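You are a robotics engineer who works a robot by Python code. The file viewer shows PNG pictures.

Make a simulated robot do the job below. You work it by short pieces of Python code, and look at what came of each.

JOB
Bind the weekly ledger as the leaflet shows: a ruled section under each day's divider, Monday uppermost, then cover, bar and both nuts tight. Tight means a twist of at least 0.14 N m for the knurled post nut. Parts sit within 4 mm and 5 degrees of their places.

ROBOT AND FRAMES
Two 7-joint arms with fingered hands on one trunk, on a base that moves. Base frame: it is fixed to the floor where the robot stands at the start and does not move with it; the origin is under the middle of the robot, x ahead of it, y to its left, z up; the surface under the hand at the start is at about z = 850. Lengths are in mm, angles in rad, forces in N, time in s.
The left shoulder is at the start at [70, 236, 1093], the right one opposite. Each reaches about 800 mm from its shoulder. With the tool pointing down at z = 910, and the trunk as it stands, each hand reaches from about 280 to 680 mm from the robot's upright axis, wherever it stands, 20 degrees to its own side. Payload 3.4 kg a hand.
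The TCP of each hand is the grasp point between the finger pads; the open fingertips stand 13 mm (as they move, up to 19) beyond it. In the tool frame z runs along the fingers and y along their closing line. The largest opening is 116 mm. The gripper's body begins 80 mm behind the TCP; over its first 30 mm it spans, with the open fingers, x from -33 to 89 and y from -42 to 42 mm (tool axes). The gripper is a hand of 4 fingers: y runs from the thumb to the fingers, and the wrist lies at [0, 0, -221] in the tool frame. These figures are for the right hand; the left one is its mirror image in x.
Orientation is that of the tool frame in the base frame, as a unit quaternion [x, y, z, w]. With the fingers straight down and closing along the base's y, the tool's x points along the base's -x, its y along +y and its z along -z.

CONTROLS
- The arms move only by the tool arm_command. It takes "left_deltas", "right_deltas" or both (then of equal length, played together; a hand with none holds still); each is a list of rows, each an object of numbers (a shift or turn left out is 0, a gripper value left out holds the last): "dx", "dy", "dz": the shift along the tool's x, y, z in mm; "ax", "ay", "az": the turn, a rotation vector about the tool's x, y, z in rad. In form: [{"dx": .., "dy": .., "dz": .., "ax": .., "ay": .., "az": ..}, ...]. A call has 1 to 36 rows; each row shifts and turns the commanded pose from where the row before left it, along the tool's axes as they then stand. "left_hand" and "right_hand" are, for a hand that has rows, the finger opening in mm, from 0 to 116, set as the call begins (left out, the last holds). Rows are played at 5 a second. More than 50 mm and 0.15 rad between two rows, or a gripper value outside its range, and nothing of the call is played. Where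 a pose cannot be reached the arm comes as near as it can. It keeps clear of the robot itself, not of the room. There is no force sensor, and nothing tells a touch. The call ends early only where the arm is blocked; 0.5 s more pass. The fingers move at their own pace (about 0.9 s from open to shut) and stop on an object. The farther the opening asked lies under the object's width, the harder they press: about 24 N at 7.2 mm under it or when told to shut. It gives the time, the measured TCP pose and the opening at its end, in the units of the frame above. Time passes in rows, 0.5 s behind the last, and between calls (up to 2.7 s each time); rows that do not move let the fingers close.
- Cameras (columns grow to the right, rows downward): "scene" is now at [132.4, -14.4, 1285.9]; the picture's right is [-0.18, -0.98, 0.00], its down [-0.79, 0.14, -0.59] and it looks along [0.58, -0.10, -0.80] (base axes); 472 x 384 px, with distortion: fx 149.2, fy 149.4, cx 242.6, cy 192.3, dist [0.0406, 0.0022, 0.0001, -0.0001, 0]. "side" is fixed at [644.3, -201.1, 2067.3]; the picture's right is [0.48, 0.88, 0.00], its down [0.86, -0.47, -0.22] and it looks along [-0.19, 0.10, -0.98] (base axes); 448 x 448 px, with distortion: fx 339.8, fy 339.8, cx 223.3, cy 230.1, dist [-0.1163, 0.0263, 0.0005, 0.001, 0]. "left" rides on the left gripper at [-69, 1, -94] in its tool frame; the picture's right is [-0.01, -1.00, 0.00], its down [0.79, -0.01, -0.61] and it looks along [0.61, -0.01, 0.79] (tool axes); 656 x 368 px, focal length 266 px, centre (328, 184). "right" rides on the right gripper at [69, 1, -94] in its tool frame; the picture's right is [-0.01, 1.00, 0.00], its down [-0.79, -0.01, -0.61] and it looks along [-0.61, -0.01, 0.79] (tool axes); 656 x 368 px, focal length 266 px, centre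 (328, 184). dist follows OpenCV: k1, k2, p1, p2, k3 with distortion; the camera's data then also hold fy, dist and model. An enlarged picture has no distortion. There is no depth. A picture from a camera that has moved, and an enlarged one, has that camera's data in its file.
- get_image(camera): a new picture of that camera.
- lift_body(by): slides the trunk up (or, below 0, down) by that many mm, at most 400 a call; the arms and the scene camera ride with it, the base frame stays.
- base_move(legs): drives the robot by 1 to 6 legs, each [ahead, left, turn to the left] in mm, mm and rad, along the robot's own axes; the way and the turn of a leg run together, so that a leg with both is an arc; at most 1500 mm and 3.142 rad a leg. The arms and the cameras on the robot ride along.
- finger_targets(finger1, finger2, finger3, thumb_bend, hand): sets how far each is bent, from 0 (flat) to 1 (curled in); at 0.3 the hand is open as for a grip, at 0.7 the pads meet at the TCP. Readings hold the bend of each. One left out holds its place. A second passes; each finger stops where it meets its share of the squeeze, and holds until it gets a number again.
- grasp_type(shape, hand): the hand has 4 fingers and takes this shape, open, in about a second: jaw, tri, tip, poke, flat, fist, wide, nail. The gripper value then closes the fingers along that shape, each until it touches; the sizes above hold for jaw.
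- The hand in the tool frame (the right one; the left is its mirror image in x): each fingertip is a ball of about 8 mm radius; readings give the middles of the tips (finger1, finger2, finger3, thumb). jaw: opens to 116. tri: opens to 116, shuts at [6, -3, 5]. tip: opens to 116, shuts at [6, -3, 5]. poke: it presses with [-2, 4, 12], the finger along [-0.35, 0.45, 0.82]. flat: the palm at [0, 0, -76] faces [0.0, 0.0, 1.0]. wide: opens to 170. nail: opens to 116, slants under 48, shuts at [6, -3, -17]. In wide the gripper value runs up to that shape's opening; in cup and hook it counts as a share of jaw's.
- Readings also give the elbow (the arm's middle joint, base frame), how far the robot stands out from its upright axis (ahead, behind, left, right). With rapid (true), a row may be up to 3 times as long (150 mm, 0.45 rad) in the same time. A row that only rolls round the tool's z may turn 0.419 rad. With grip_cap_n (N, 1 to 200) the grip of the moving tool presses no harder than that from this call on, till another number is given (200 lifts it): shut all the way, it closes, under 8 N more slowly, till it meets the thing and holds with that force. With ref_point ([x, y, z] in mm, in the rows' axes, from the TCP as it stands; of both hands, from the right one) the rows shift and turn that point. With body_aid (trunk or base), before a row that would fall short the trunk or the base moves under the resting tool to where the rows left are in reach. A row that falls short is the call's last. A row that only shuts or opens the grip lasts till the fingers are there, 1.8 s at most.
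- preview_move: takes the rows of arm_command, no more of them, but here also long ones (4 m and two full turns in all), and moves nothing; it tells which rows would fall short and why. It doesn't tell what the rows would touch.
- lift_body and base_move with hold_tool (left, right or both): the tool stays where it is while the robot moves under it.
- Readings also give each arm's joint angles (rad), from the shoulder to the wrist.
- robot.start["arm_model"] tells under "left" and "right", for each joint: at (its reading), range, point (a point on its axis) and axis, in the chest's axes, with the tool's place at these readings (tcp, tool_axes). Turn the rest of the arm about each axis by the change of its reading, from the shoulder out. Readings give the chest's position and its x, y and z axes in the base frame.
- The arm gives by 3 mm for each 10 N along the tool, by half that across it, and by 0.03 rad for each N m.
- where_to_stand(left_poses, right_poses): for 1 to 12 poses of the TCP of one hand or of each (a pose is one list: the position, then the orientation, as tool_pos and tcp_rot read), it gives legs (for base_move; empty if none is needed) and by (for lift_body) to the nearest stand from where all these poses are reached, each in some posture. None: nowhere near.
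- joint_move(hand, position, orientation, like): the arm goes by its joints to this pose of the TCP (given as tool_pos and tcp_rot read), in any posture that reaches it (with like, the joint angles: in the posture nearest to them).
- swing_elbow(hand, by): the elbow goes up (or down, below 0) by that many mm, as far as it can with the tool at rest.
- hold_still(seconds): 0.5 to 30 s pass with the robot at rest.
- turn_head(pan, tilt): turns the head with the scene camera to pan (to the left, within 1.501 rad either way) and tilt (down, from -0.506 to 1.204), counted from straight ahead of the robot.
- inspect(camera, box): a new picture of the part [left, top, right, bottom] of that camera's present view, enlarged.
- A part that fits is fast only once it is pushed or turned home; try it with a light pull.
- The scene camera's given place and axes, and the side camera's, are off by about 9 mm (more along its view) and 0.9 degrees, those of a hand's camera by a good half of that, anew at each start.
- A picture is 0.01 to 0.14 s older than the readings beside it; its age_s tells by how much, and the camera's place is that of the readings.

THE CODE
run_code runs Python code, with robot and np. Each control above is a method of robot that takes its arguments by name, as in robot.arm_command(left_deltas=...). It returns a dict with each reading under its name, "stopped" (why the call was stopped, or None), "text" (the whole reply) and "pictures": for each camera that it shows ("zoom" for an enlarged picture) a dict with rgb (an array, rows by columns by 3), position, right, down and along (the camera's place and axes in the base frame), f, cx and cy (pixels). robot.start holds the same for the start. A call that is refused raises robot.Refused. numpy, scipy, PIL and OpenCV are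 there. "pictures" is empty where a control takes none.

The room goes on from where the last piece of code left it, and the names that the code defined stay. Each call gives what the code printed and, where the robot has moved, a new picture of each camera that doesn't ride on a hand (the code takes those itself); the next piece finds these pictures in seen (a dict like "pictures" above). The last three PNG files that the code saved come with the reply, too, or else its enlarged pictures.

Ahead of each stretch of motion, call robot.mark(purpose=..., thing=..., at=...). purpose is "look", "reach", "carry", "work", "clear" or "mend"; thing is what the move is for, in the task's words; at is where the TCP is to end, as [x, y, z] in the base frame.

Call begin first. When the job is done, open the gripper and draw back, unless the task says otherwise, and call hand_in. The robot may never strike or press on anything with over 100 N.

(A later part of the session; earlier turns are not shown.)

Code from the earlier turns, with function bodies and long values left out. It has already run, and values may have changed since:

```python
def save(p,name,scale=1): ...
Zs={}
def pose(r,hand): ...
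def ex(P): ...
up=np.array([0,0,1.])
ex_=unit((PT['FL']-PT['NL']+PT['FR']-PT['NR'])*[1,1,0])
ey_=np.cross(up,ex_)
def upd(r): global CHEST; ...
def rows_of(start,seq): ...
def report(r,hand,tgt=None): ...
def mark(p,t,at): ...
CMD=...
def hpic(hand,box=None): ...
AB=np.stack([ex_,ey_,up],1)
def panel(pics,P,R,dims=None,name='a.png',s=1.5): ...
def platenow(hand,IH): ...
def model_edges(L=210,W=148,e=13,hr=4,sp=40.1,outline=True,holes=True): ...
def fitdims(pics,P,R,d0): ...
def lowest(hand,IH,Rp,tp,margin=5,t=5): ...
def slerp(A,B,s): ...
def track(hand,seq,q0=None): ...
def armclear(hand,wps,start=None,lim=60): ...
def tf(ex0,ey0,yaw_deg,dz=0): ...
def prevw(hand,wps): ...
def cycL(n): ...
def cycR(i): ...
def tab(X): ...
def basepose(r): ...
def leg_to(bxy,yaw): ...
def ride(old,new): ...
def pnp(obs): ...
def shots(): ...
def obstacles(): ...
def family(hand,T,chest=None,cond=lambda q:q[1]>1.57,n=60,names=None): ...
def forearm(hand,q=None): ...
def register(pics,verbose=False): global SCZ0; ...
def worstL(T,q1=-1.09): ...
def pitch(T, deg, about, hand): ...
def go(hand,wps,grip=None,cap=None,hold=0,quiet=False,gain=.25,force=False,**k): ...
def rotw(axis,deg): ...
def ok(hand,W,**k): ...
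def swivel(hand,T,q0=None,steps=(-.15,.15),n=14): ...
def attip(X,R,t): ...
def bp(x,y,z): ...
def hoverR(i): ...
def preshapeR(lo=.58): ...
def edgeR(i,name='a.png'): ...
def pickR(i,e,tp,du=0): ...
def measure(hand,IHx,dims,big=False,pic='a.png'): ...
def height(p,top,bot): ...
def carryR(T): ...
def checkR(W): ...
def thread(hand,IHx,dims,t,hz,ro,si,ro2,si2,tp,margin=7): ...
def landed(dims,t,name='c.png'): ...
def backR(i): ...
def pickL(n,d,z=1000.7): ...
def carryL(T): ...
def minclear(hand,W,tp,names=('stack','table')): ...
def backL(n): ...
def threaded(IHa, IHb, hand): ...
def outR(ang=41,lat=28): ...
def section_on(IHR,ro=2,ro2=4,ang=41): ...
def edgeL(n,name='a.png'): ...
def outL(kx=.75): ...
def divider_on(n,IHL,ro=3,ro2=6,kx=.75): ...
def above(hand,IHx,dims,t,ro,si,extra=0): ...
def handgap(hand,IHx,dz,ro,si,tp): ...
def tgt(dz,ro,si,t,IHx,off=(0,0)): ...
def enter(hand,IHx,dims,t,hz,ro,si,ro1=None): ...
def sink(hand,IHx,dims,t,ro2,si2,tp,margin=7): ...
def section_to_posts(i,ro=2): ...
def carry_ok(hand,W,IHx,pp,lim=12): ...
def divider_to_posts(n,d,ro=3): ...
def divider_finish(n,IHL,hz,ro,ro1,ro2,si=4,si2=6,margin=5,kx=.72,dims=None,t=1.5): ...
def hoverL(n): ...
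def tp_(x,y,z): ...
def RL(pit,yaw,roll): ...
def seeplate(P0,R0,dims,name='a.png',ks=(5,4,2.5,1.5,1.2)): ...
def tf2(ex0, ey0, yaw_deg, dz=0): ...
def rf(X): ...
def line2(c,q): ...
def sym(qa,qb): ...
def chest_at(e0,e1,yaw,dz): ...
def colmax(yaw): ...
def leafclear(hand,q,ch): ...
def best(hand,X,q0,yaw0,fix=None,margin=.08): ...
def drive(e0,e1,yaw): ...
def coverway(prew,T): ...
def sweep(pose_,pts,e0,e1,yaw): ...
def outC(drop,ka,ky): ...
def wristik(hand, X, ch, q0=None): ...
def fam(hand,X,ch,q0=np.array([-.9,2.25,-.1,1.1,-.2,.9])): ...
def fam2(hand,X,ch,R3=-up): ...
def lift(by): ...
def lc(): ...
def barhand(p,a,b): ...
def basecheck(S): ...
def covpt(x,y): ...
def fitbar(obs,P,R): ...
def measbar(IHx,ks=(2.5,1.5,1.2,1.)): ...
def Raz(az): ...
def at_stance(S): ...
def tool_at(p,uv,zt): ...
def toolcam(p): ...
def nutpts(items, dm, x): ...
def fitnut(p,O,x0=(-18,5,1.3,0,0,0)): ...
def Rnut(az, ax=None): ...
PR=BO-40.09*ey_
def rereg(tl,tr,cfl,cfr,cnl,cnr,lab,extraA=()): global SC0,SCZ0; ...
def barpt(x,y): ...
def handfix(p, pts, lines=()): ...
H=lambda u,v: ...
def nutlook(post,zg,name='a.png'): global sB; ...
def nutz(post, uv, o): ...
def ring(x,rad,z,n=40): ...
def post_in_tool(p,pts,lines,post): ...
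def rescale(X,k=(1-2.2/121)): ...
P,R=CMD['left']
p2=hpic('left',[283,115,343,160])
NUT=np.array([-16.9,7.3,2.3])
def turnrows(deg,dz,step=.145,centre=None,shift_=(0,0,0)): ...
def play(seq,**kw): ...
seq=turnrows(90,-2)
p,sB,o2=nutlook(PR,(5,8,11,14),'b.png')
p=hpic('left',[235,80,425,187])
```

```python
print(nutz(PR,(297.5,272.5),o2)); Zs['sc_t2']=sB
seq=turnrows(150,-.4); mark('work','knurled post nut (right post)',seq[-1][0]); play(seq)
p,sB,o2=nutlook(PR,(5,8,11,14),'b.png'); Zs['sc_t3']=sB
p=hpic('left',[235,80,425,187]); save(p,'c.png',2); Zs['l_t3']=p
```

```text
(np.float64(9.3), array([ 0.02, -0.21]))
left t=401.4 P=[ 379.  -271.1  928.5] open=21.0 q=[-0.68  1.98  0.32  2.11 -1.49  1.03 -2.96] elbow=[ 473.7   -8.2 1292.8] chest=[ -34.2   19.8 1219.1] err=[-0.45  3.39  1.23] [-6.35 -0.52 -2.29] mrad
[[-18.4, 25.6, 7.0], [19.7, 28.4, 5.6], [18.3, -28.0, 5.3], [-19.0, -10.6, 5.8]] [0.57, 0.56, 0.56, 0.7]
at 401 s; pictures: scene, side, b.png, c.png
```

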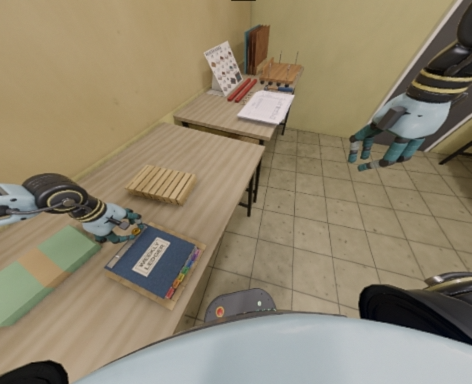

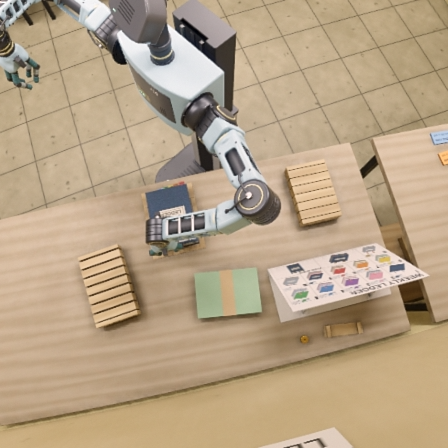

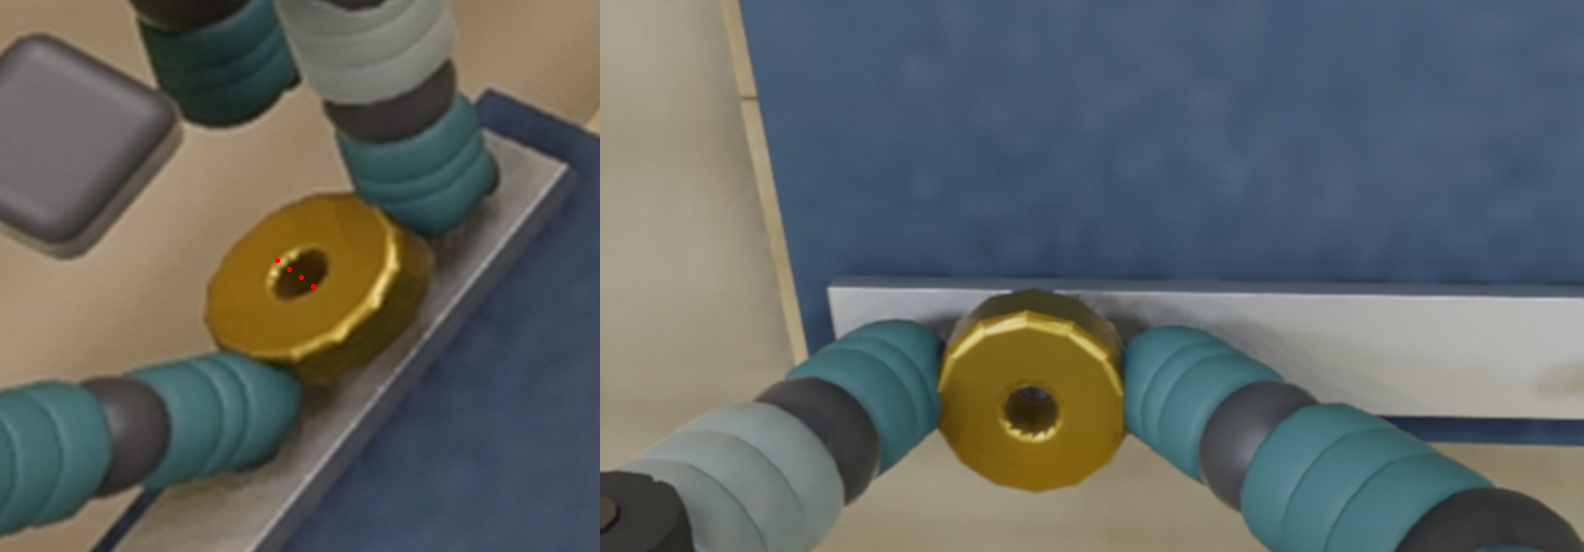

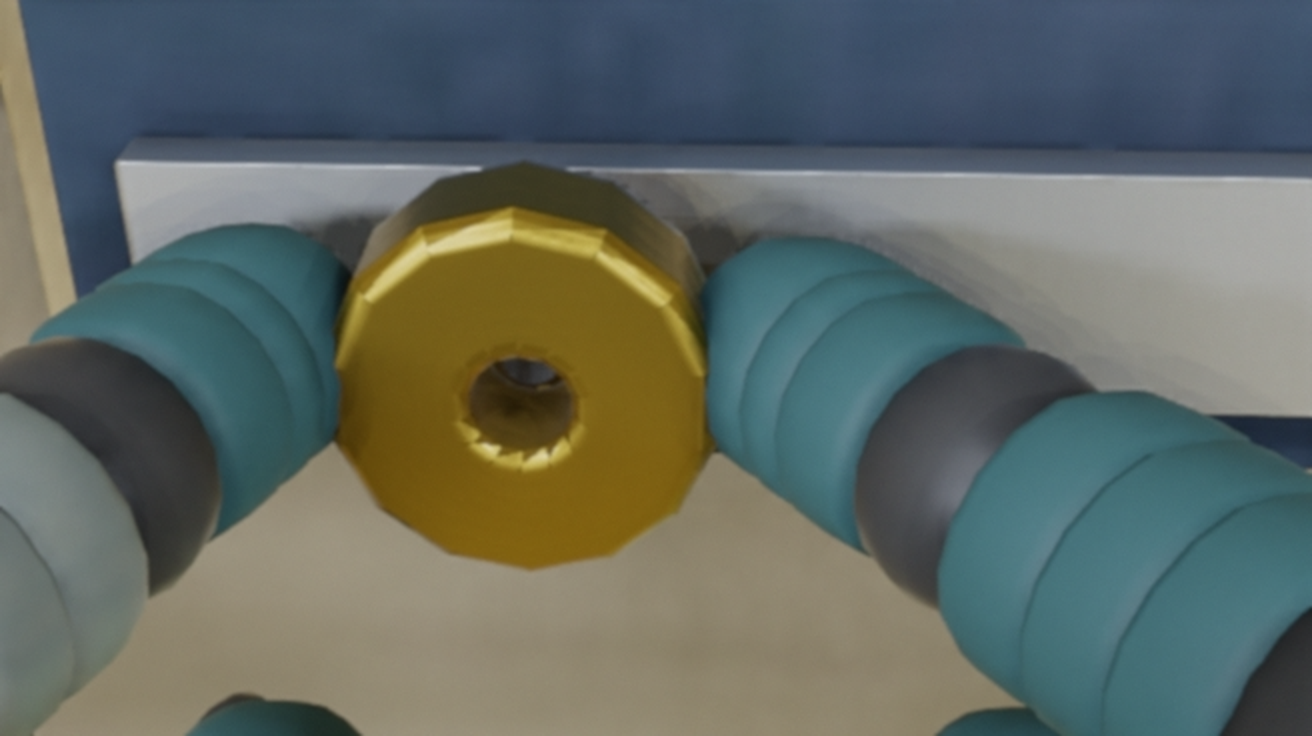

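```python
print(nutz(PR,(298.5,274),o2))
P,R=CMD['left']; CEN=(P+R@NUT).copy(); print((CEN-PR)@AB)
def azim(R): return np.degrees(np.arctan2(R[:,0]@ey_,R[:,0]@ex_))
def windback(deg,ztcp,step=.38,shift_=np.zeros(3)):
    P,R=CMD['left']; c=P+R@NUT; az=azim(R); n=int(np.ceil(np.radians(deg)/step+1)); w=np.ones(n); w[0]=w[-1]=.5; s=np.cumsum(w)/w.sum(); out=[]
    E=Raz(az).T@R
    for k in s:
        Rk=Raz(az+deg*k)@slerp(E,np.eye(3),min(1,2*k)); X=c+shift_*k-Rk@NUT; X[2]=P[2]+(ztcp-P[2])*min(1,3*k); out.append((X,Rk))
    return out
def pinch_open(): 
    r=upd(robot.finger_targets(finger1=.515,thumb_bend=.615,hand='left')); print(r['left_fingertips'],r['left_bend'])
def pinch_close(): 
    r=upd(robot.finger_targets(finger1=.72,thumb_bend=.72,hand='left')); print(r['left_fingertips'],r['left_bend'])
seq=windback(325,929.8)
mark('work','knurled post nut (right post)',seq[-1][0])
pinch_open()
play(seq,rapid=True) if False else None
print(robot.preview_move(left_deltas=rows_of(CMD['left'],seq))['text'][:200])
p,sB,o2=nutlook(PR,(5,8,11,14),'b.png'); Zs['sc_t4']=sB
```

```text
(np.float64(8.95), array([ 0.  , -0.14]))
[ 1.39 -1.1   6.88]
[[-18.9, 36.1, 6.0], [19.7, 28.4, 5.6], [18.3, -28.0, 5.3], [-18.4, -20.2, 4.5]] [0.51, 0.56, 0.56, 0.6]
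every row is in reach
left fingertips at the last pose, as now bent (base frame): [[338.0, -291.0, 924.0], [368.0, -315.0, 925.0], [411.0, -279.0, 924.0], [382.0, -255.0, 925.0]]
at 402 s; pictures: scene, side, b.png
```

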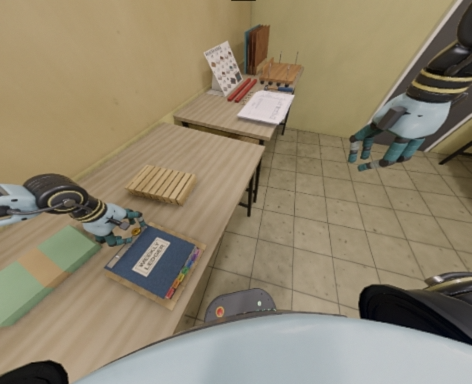

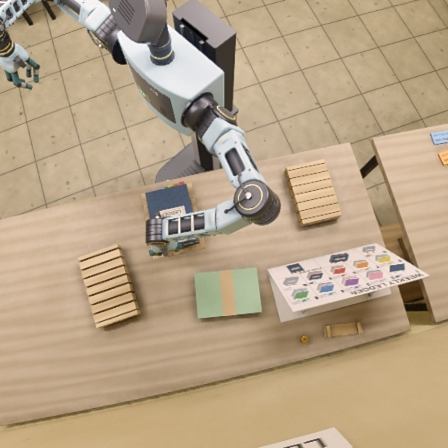

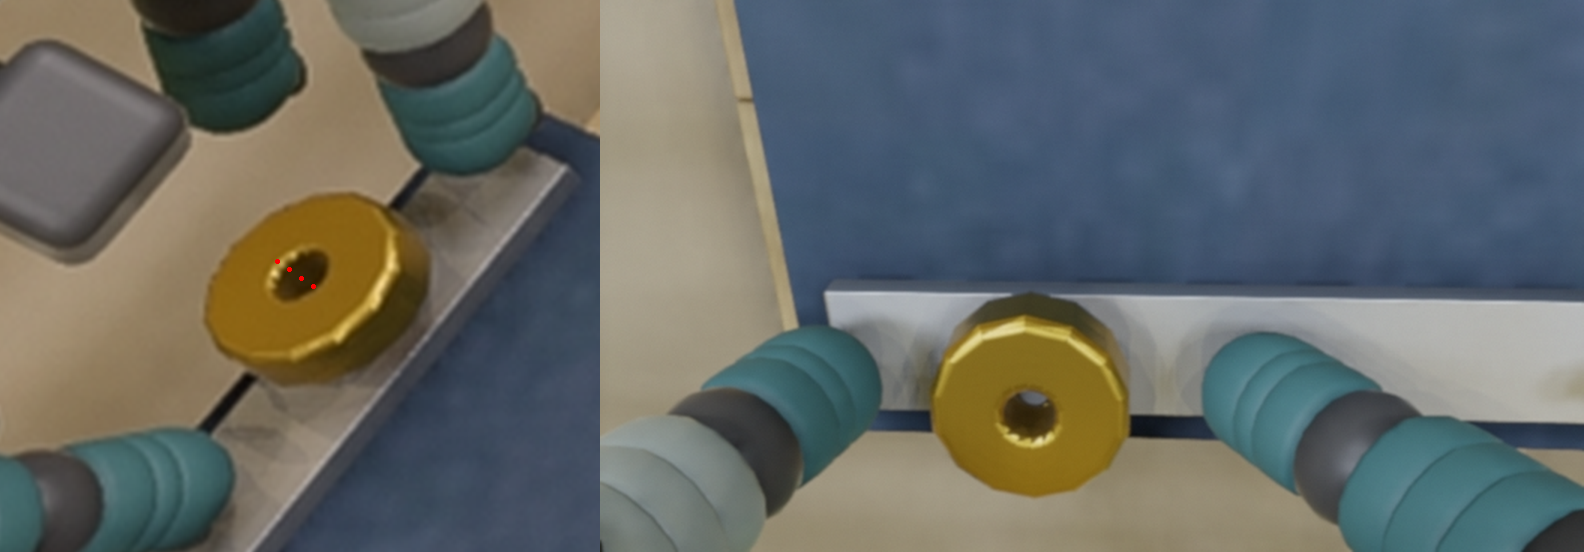

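```python
play(seq,rapid=True)
p=hpic('left',[235,80,425,187]); save(p,'c.png',2); Zs['l_t5']=p
```

```text
left t=406.2 P=[ 377.9 -282.8  929.8] open=41.7 q=[-0.62  2.33  0.14  2.06 -1.19  0.79  2.63] elbow=[ 434.5  -59.3 1358.2] chest=[ -35.    20.1 1217.3] err=[0.39 2.66 0.  ] [1.71 3.62 3.08] mrad
[[-19.2, 34.7, 4.6], [19.7, 28.4, 5.6], [18.3, -28.0, 5.3], [-18.4, -20.2, 4.5]] [0.51, 0.56, 0.56, 0.6]
at 406 s; pictures: scene, side, c.png
```

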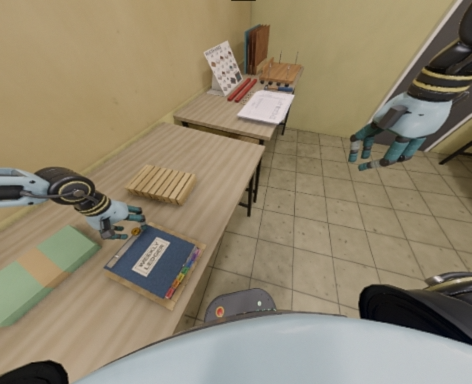

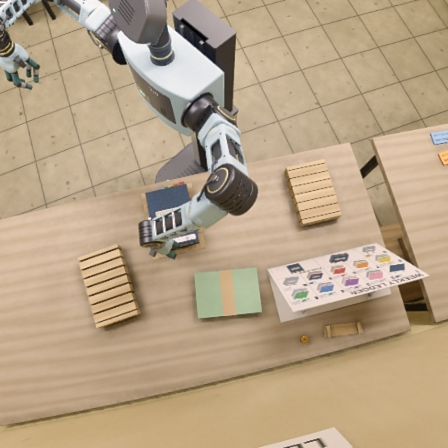

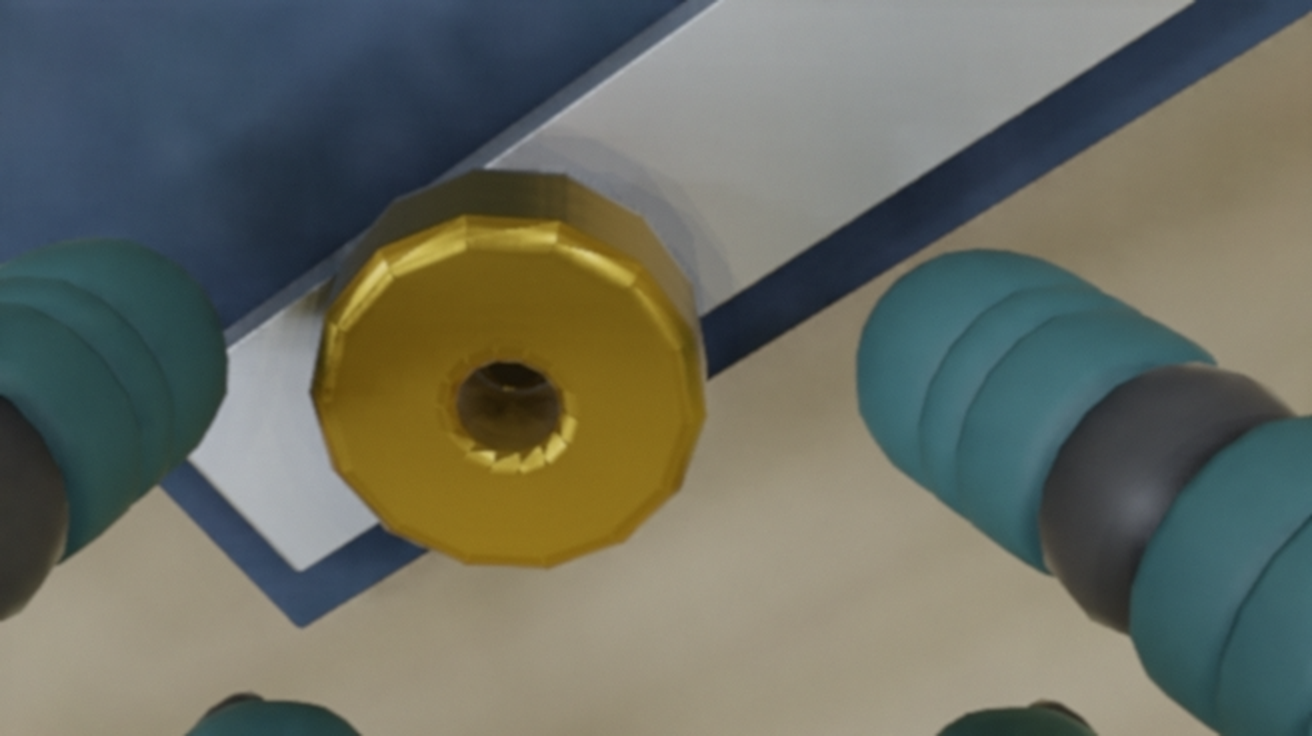

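```python
P,R=CMD['left']; c=P+R@NUT+R@np.array([1.1,2.1,0]); R1=rotw(up,10)@R
X=c-R1@NUT; X[2]=P[2]
go('left',[(X,R1)],gain=0,smooth=.5,quiet=True)
pinch_close()
p=hpic('left',[235,80,425,187]); save(p,'a.png',1.5)
seq=turnrows(310,-.85,step=.21); mark('work','knurled post nut (right post)',seq[-1][0]); play(seq,rapid=True)
p,sB,o2=nutlook(PR,(5,8,11,14),'b.png'); Zs['sc_t6']=sB
p=hpic('left',[235,80,425,187]); save(p,'c.png',1.5); Zs['l_t6']=p
```

```text
[[-19.4, 31.2, 7.5], [19.7, 28.4, 5.6], [18.3, -28.0, 5.3], [-18.0, -4.8, 3.8]] [0.54, 0.56, 0.56, 0.71]
left t=414.4 P=[ 375.2 -262.4  928.3] open=20.6 q=[-0.7   2.    0.34  2.12 -1.49  1.07 -2.5 ] elbow=[ 474.9  -11.1 1295.7] chest=[ -34.9   23.2 1218.2] err=[-0.54  6.86 -0.65] [1.99 0.16 2.56] mrad
[[-19.4, 31.2, 7.5], [19.7, 28.4, 5.6], [18.3, -28.0, 5.3], [-18.9, -5.1, 2.9]] [0.54, 0.56, 0.56, 0.72]
at 414 s; pictures: scene, side, a.png, b.png, c.png
```

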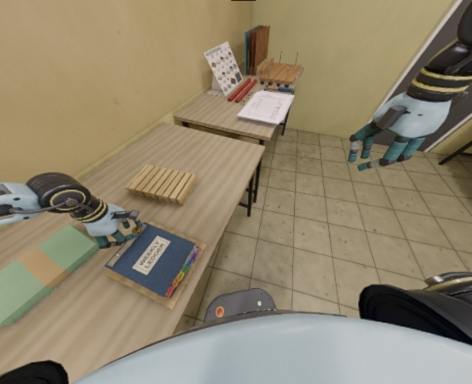

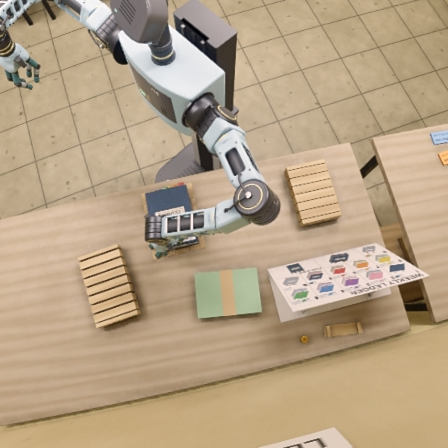

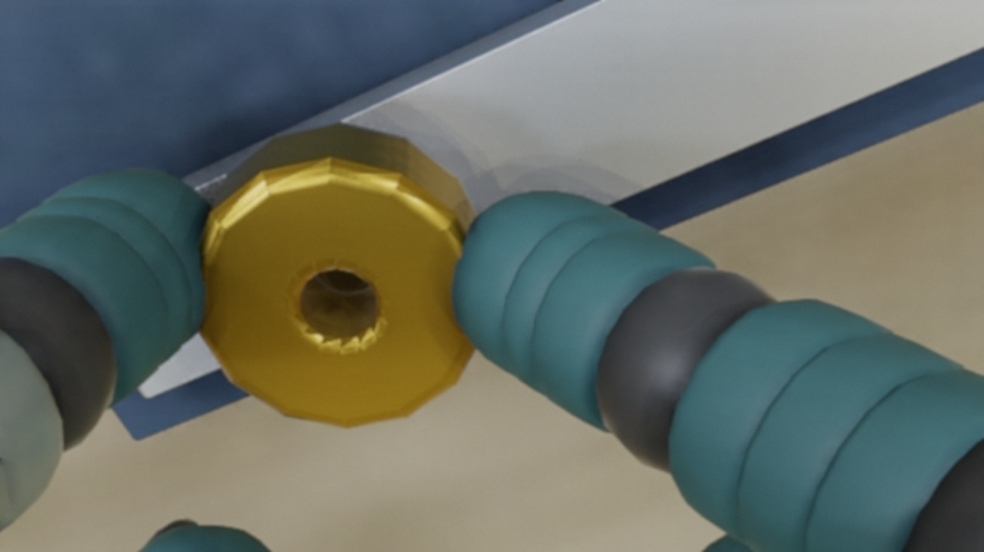

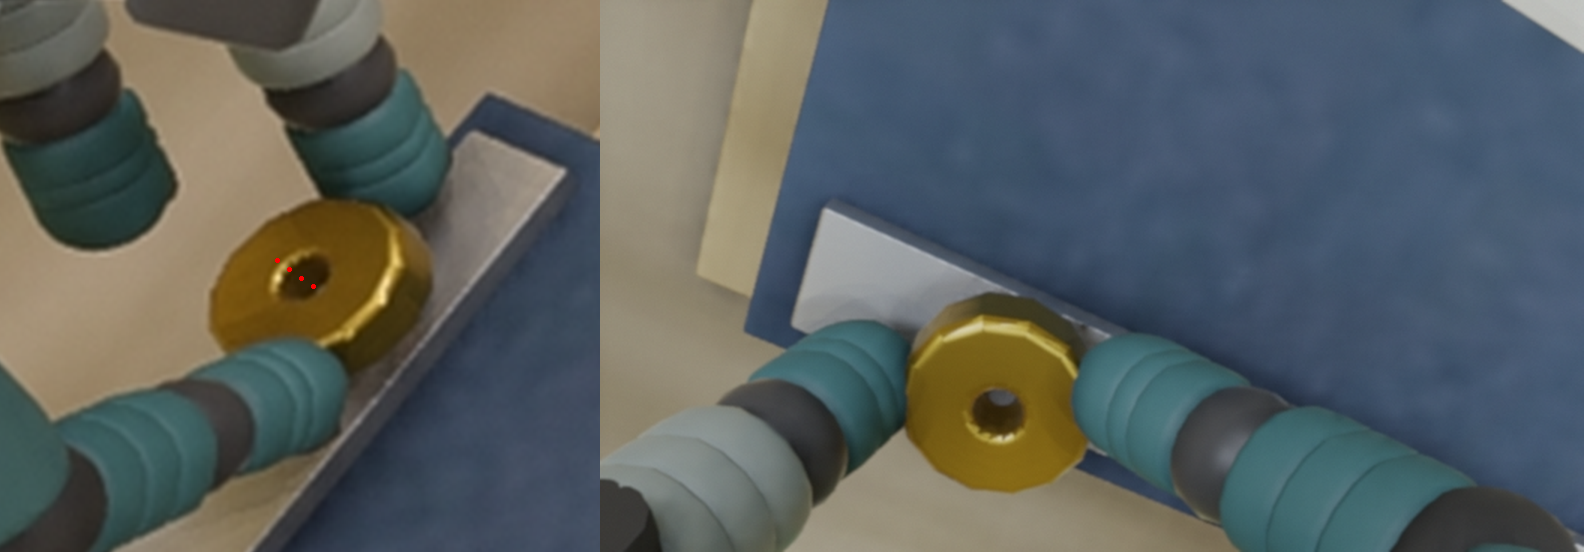

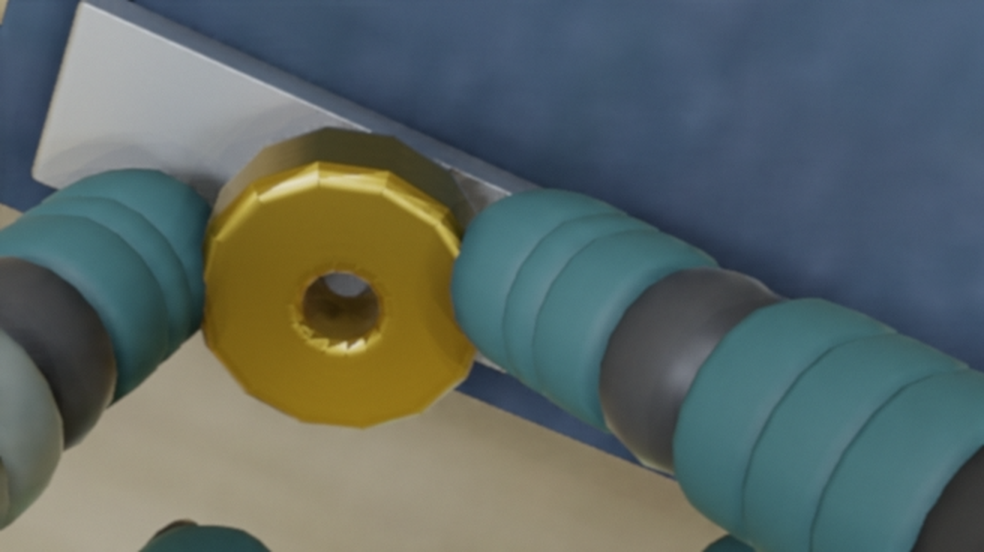

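```python
print(nutz(PR,(301,277),o2))
NUT0=NUT.copy(); NUT1=np.array([-17.3,.3,3.])
def windback(deg,ztcp,step=.38,shift_=np.zeros(3),to=None):
    global NUT
    P,R=CMD['left']; c=P+R@NUT; az=azim(R); n=int(np.ceil(np.radians(deg)/step+1)); w=np.ones(n); w[0]=w[-1]=.5; s=np.cumsum(w)/w.sum(); out=[]
    E=Raz(az).T@R; to=NUT if to is None else to
    for k in s:
        Rk=Raz(az+deg*k)@slerp(E,np.eye(3),min(1,2*k)); X=c+shift_*k-Rk@(NUT+(to-NUT)*min(1,2*k)); X[2]=P[2]+(ztcp-P[2])*min(1,3*k); out.append((X,Rk))
    NUT=to.copy(); return out
def pinch(f1,th):
    r=upd(robot.finger_targets(finger1=f1,thumb_bend=th,hand='left')); print(r['left_fingertips'][0],r['left_fingertips'][3],r['left_bend'],'off',pose(r,'left')[0]-CMD['left'][0])
pinch(.515,.56)
seq=windback(312,928.8,to=NUT1); play(seq,rapid=True)
p=hpic('left',[235,80,425,187]); save(p,'c.png',2); Zs['l_t7']=p
p,sB,o2=nutlook(PR,(5,8,11,14),'b.png')
```

```text
(np.float64(8.25), array([ 0.01, -0.09]))
[-18.3, 34.5, 5.0] [-19.4, -28.1, 4.8] [0.51, 0.56, 0.56, 0.56] off [0.46 1.56 0.45]
left t=419.3 P=[ 374.4 -286.1  930.1] open=48.5 q=[-0.64  2.35  0.15  2.05 -1.18  0.78  2.85] elbow=[ 426.6  -66.2 1358. ] chest=[ -34.7   20.7 1216.7] err=[0.48 3.67 1.3 ] [-6.33  0.1   1.05] mrad
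[[-18.3, 34.5, 5.0], [19.7, 28.4, 5.6], [18.3, -28.0, 5.3], [-19.4, -28.1, 4.8]] [0.51, 0.56, 0.56, 0.56]
at 419 s; pictures: scene, side, c.png, b.png
```

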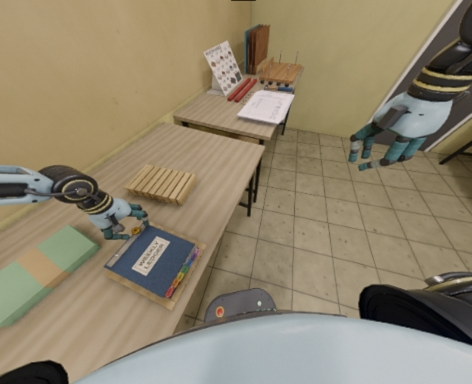

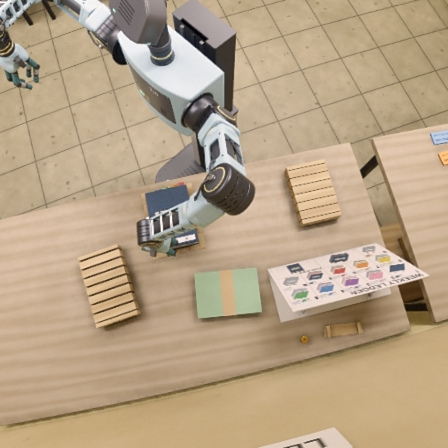

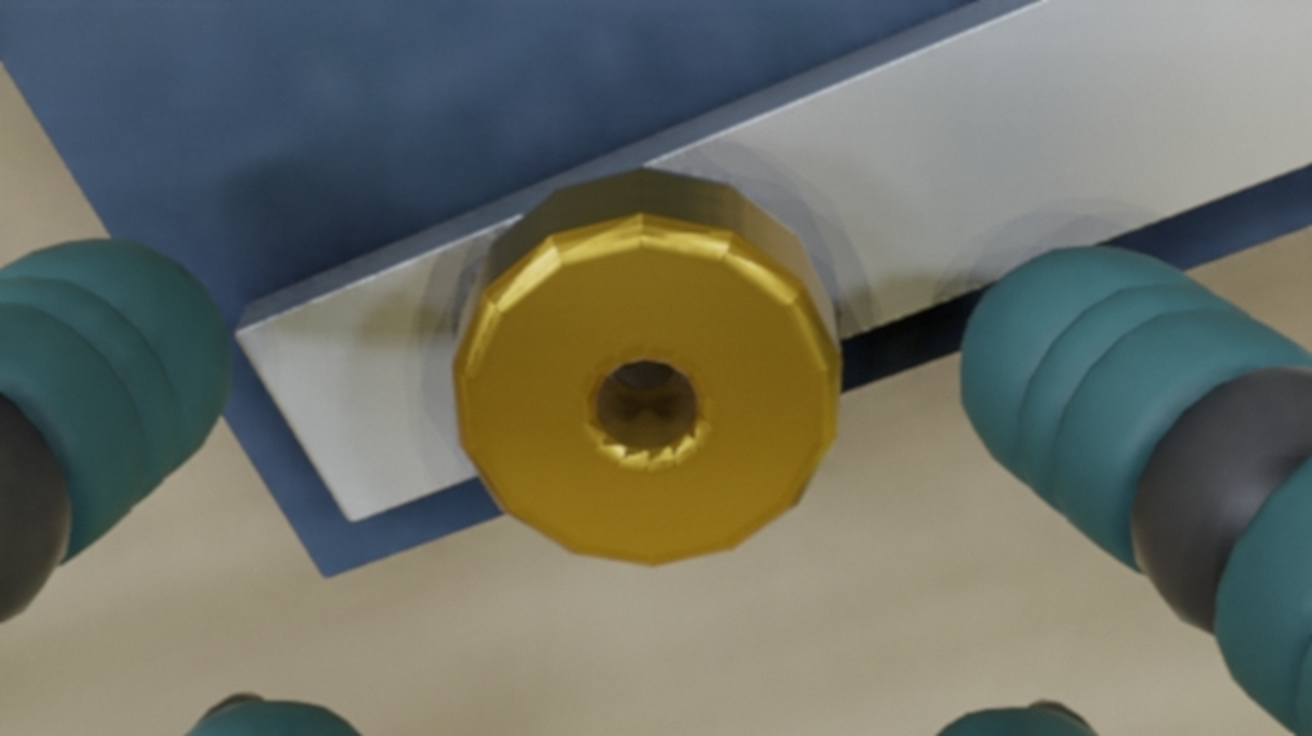

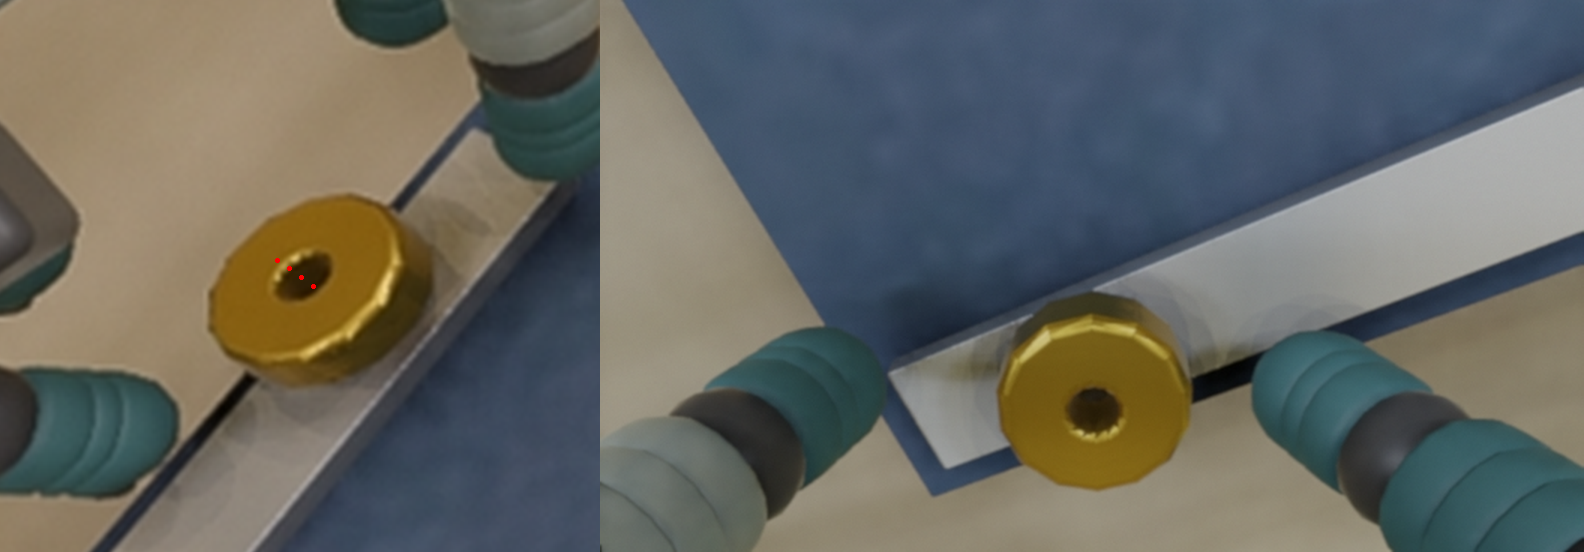

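```python
P,R=CMD['left']; go('left',[(P+R@np.array([1.9,0,.4]),R)],gain=0,smooth=.01,quiet=True)
NUT=np.array([-18.3,.3,3.])
pinch(.66,.638)
p=hpic('left',[235,80,425,187]); save(p,'c.png',2); Zs['l_t8']=p
```

```text
[-18.9, 17.9, 6.2] [-18.6, -18.6, 5.4] [0.63, 0.56, 0.56, 0.62] off [-1.    1.56  1.5 ]
at 421 s; pictures: scene, side, c.png
```

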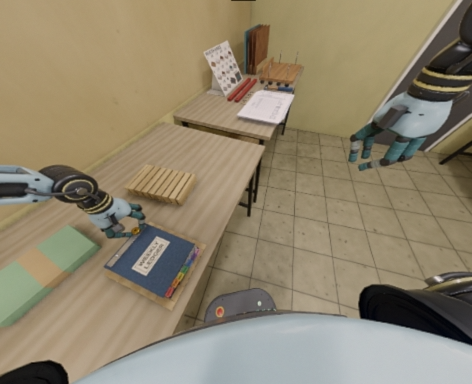

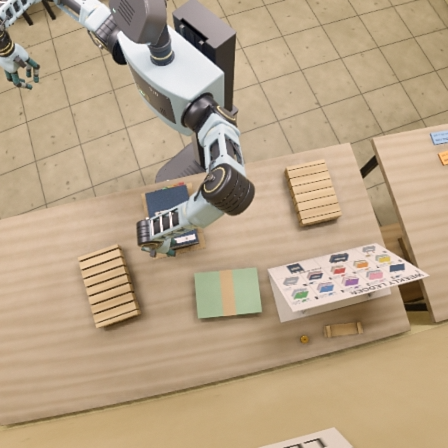

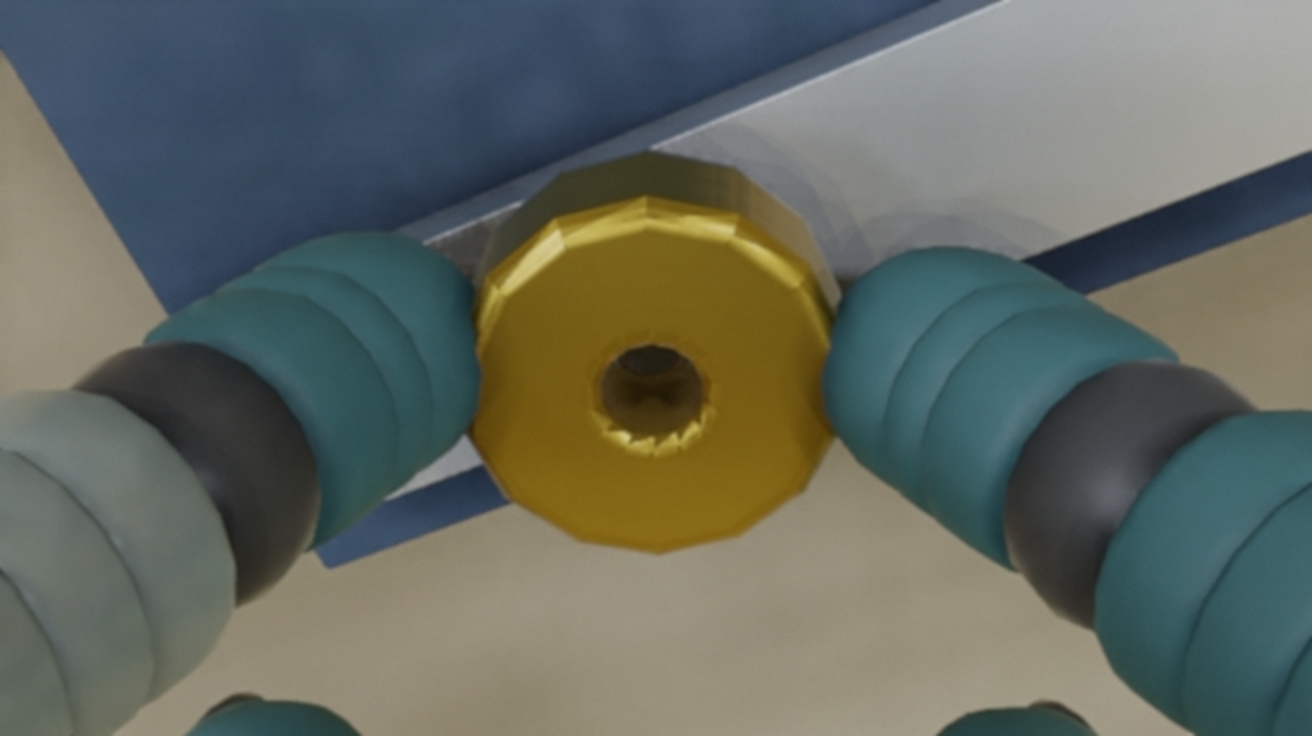

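```python
seq=turnrows(330,-1.6,step=.22); mark('work','knurled post nut (right post)',seq[-1][0]); play(seq,rapid=True)
p,sB,o2=nutlook(PR,(5,8,11,14),'b.png')
p=hpic('left',[235,80,425,187]); save(p,'c.png',2); Zs['l_t9']=p
```

```text
left t=427.4 P=[ 379.1 -279.9  927.7] open=21.9 q=[-0.75  2.05  0.39  2.06 -1.44  1.05 -2.84] elbow=[ 470.1  -27.4 1297.6] chest=[ -34.    20.7 1217.2] err=[0.03 2.33 0.9 ] [2.45 5.83 4.42] mrad
[[-18.8, 18.5, 6.4], [19.7, 28.4, 5.6], [18.3, -28.0, 5.3], [-19.1, -18.1, 4.1]] [0.62, 0.56, 0.56, 0.63]
at 427 s; pictures: scene, side, b.png, c.png
```

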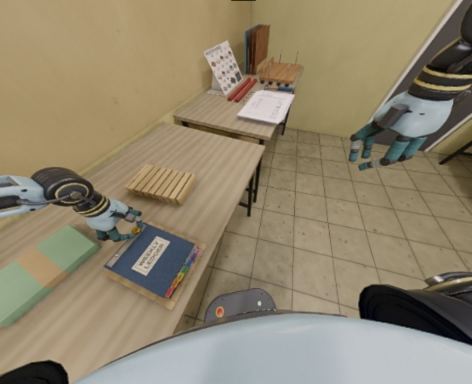

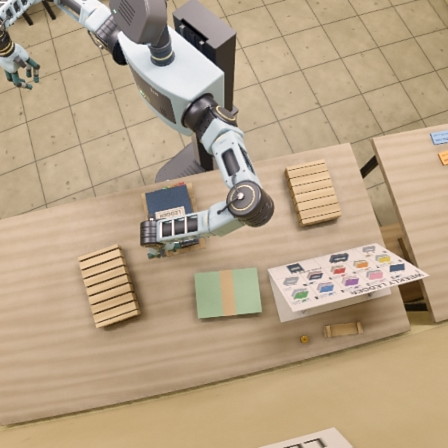

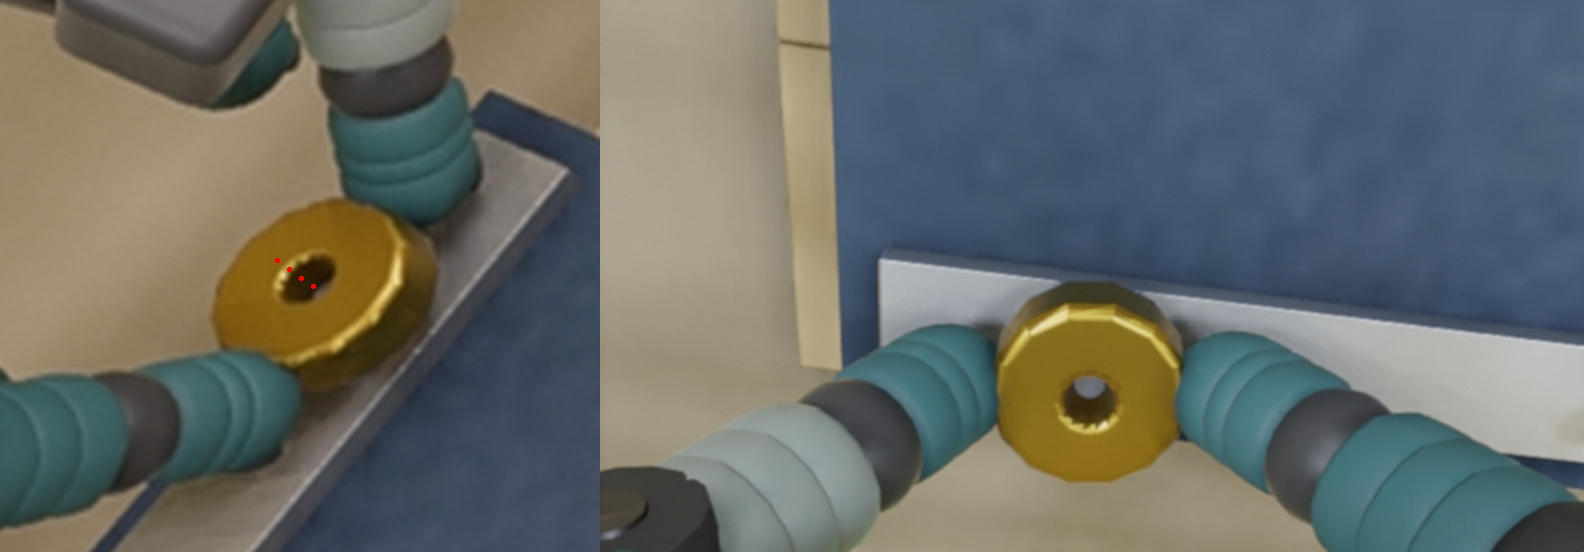

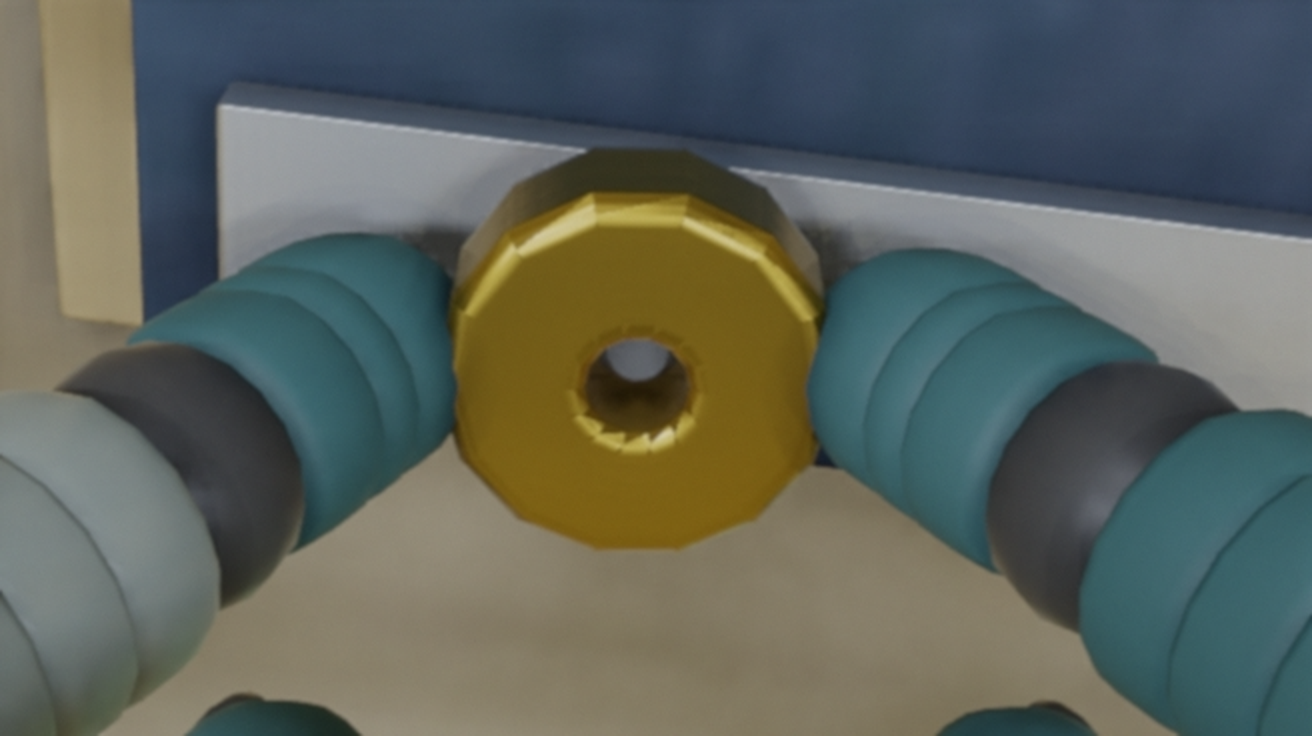

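```python
print(nutz(PR,(306,279),o2))
def cycle(post,thing,z0,deg=330,back=330,dz=-1.,shift_=np.zeros(3),f1=.66,th=.638):
    global p,sB,o2
    mark('work',thing,CMD['left'][0])
    pinch(.56,.56)
    play(windback(back,z0,shift_=shift_),rapid=True)
    pinch(f1,th)
    save(hpic('left',[235,80,425,187]),'a.png',1.5)
    seq=turnrows(deg,dz,step=.22); mark('work',thing,seq[-1][0]); play(seq,rapid=True)
    p,sB,o2=nutlook(post,(5,8,11,14),'b.png')
    p=hpic('left',[235,80,425,187]); save(p,'c.png',1.5)
cycle(PR,'knurled post nut (right post)',926.6,shift_=-.4*ey_)
```

```text
(np.float64(7.15), array([ 0.04, -0.22]))
[-19.0, 27.8, 4.7] [-18.6, -29.3, 4.5] [0.56, 0.56, 0.56, 0.55] off [-0.87  2.93  0.1 ]
left t=432.3 P=[ 375.  -289.3  928.3] open=41.7 q=[-0.65  2.35  0.17  2.04 -1.18  0.79  2.85] elbow=[ 432.3  -65.1 1357. ] chest=[ -36.    20.5 1215.8] err=[-0.29  2.05  1.7 ] [0.  0.  3.6] mrad
[[-19.0, 27.8, 4.7], [19.7, 28.4, 5.6], [18.3, -28.0, 5.3], [-18.4, -28.1, 3.7]] [0.56, 0.56, 0.56, 0.56]
[-18.6, 17.3, 6.2] [-19.2, -19.8, 3.8] [0.63, 0.56, 0.56, 0.62] off [0.51 2.05 0.6 ]
left t=439.9 P=[ 379.1 -279.7  926.1] open=21.4 q=[-0.76  2.04  0.4   2.07 -1.45  1.06 -2.83] elbow=[ 471.7  -26.8 1292.5] chest=[ -35.5   20.  1215.7] err=[0.14 2.91 0.5 ] [-0.15 -1.99  0.43] mrad
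[[-19.2, 18.1, 5.6], [19.7, 28.4, 5.6], [18.3, -28.0, 5.3], [-19.7, -17.5, 4.1]] [0.63, 0.56, 0.56, 0.62]
at 440 s; pictures: scene, side, a.png, b.png, c.png
```

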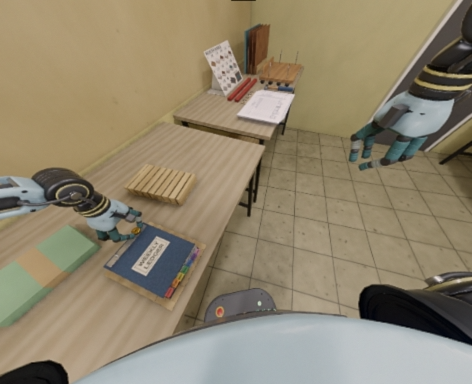

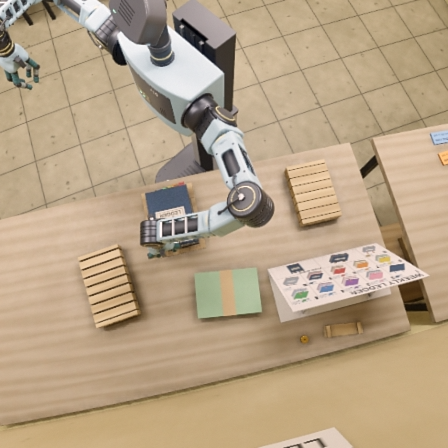

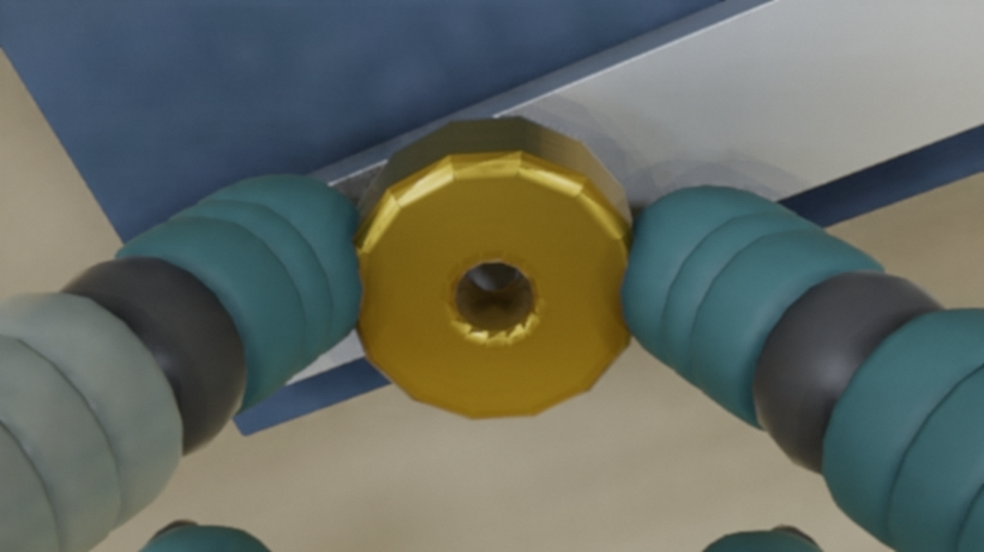

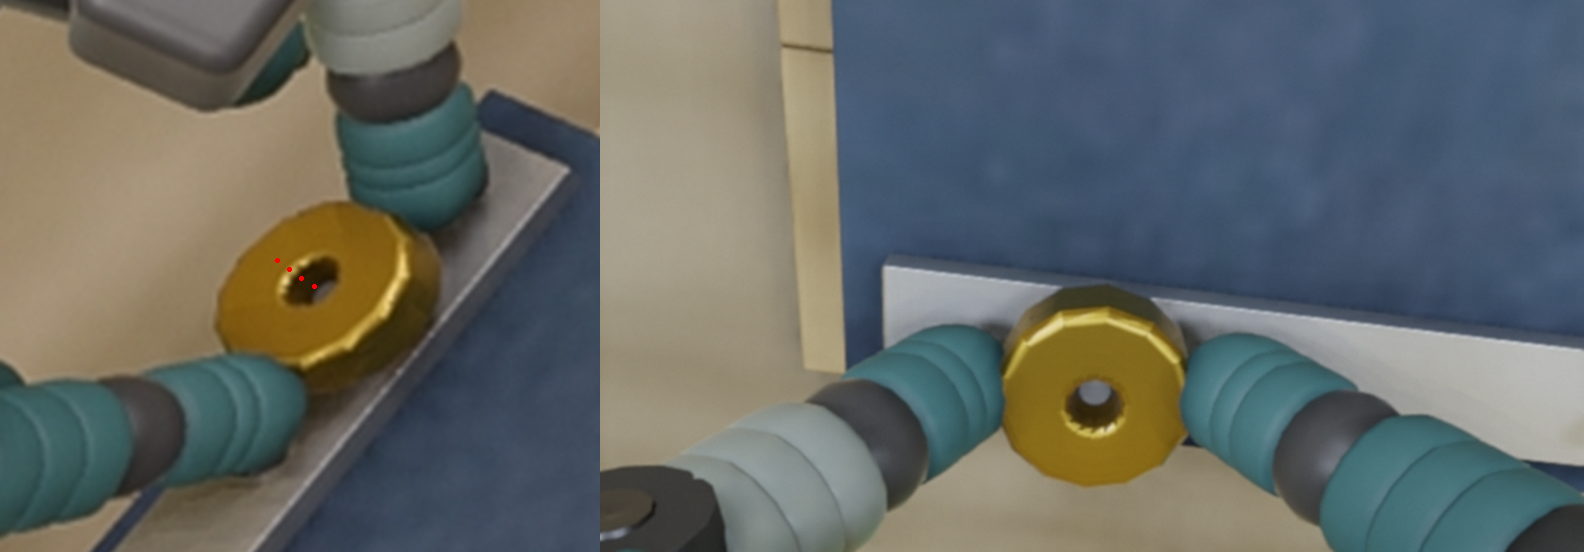

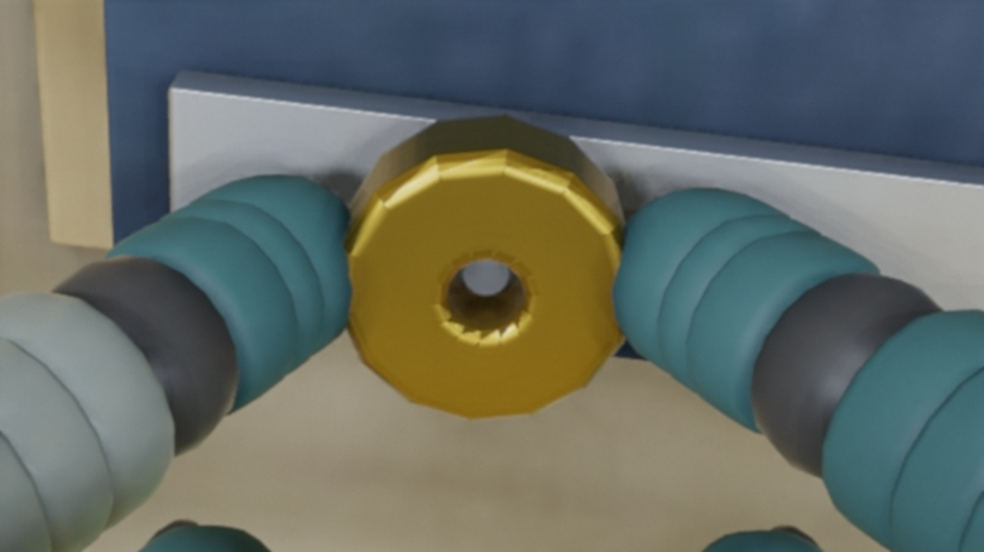

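```python
print(nutz(PR,(310,282),o2))
cycle(PR,'knurled post nut (right post)',925.0,deg=220,back=333,dz=-.65,f1=.68,th=.645)
```

```text
(np.float64(6.2), array([ 0.04, -0.19]))
[-19.4, 29.3, 5.3] [-18.8, -29.1, 5.6] [0.56, 0.56, 0.56, 0.56] off [-0.96  3.01  1.1 ]
left t=444.9 P=[ 377.7 -287.2  924.6] open=42.2 q=[-0.66  2.34  0.17  2.04 -1.2   0.79  2.91] elbow=[ 435.4  -63.3 1354.2] chest=[ -35.2   20.7 1218. ] err=[ 1.84  3.37 -0.4 ] [-0.61 -1.9   8.16] mrad
[[-19.4, 29.3, 5.3], [19.7, 28.4, 5.6], [18.3, -28.0, 5.3], [-18.8, -29.1, 5.6]] [0.56, 0.56, 0.56, 0.56]
[-18.7, 18.9, 6.7] [-18.1, -17.1, 5.2] [0.62, 0.56, 0.56, 0.64] off [0.14 4.07 0.  ]
left t=450.6 P=[ 355.7 -260.5  927. ] open=21.4 q=[-0.68  2.05  0.31  2.19 -1.49  1.02 -0.75] elbow=[ 470.7  -19.3 1303.1] chest=[ -35.3   20.2 1216.4] err=[-0.33  1.96  2.65] [-4.04 -1.93  9.36] mrad
[[-19.8, 20.4, 7.6], [19.7, 28.4, 5.6], [18.3, -28.0, 5.3], [-20.1, -17.1, 5.0]] [0.61, 0.56, 0.56, 0.65]
at 451 s; pictures: scene, side, a.png, b.png, c.png
```

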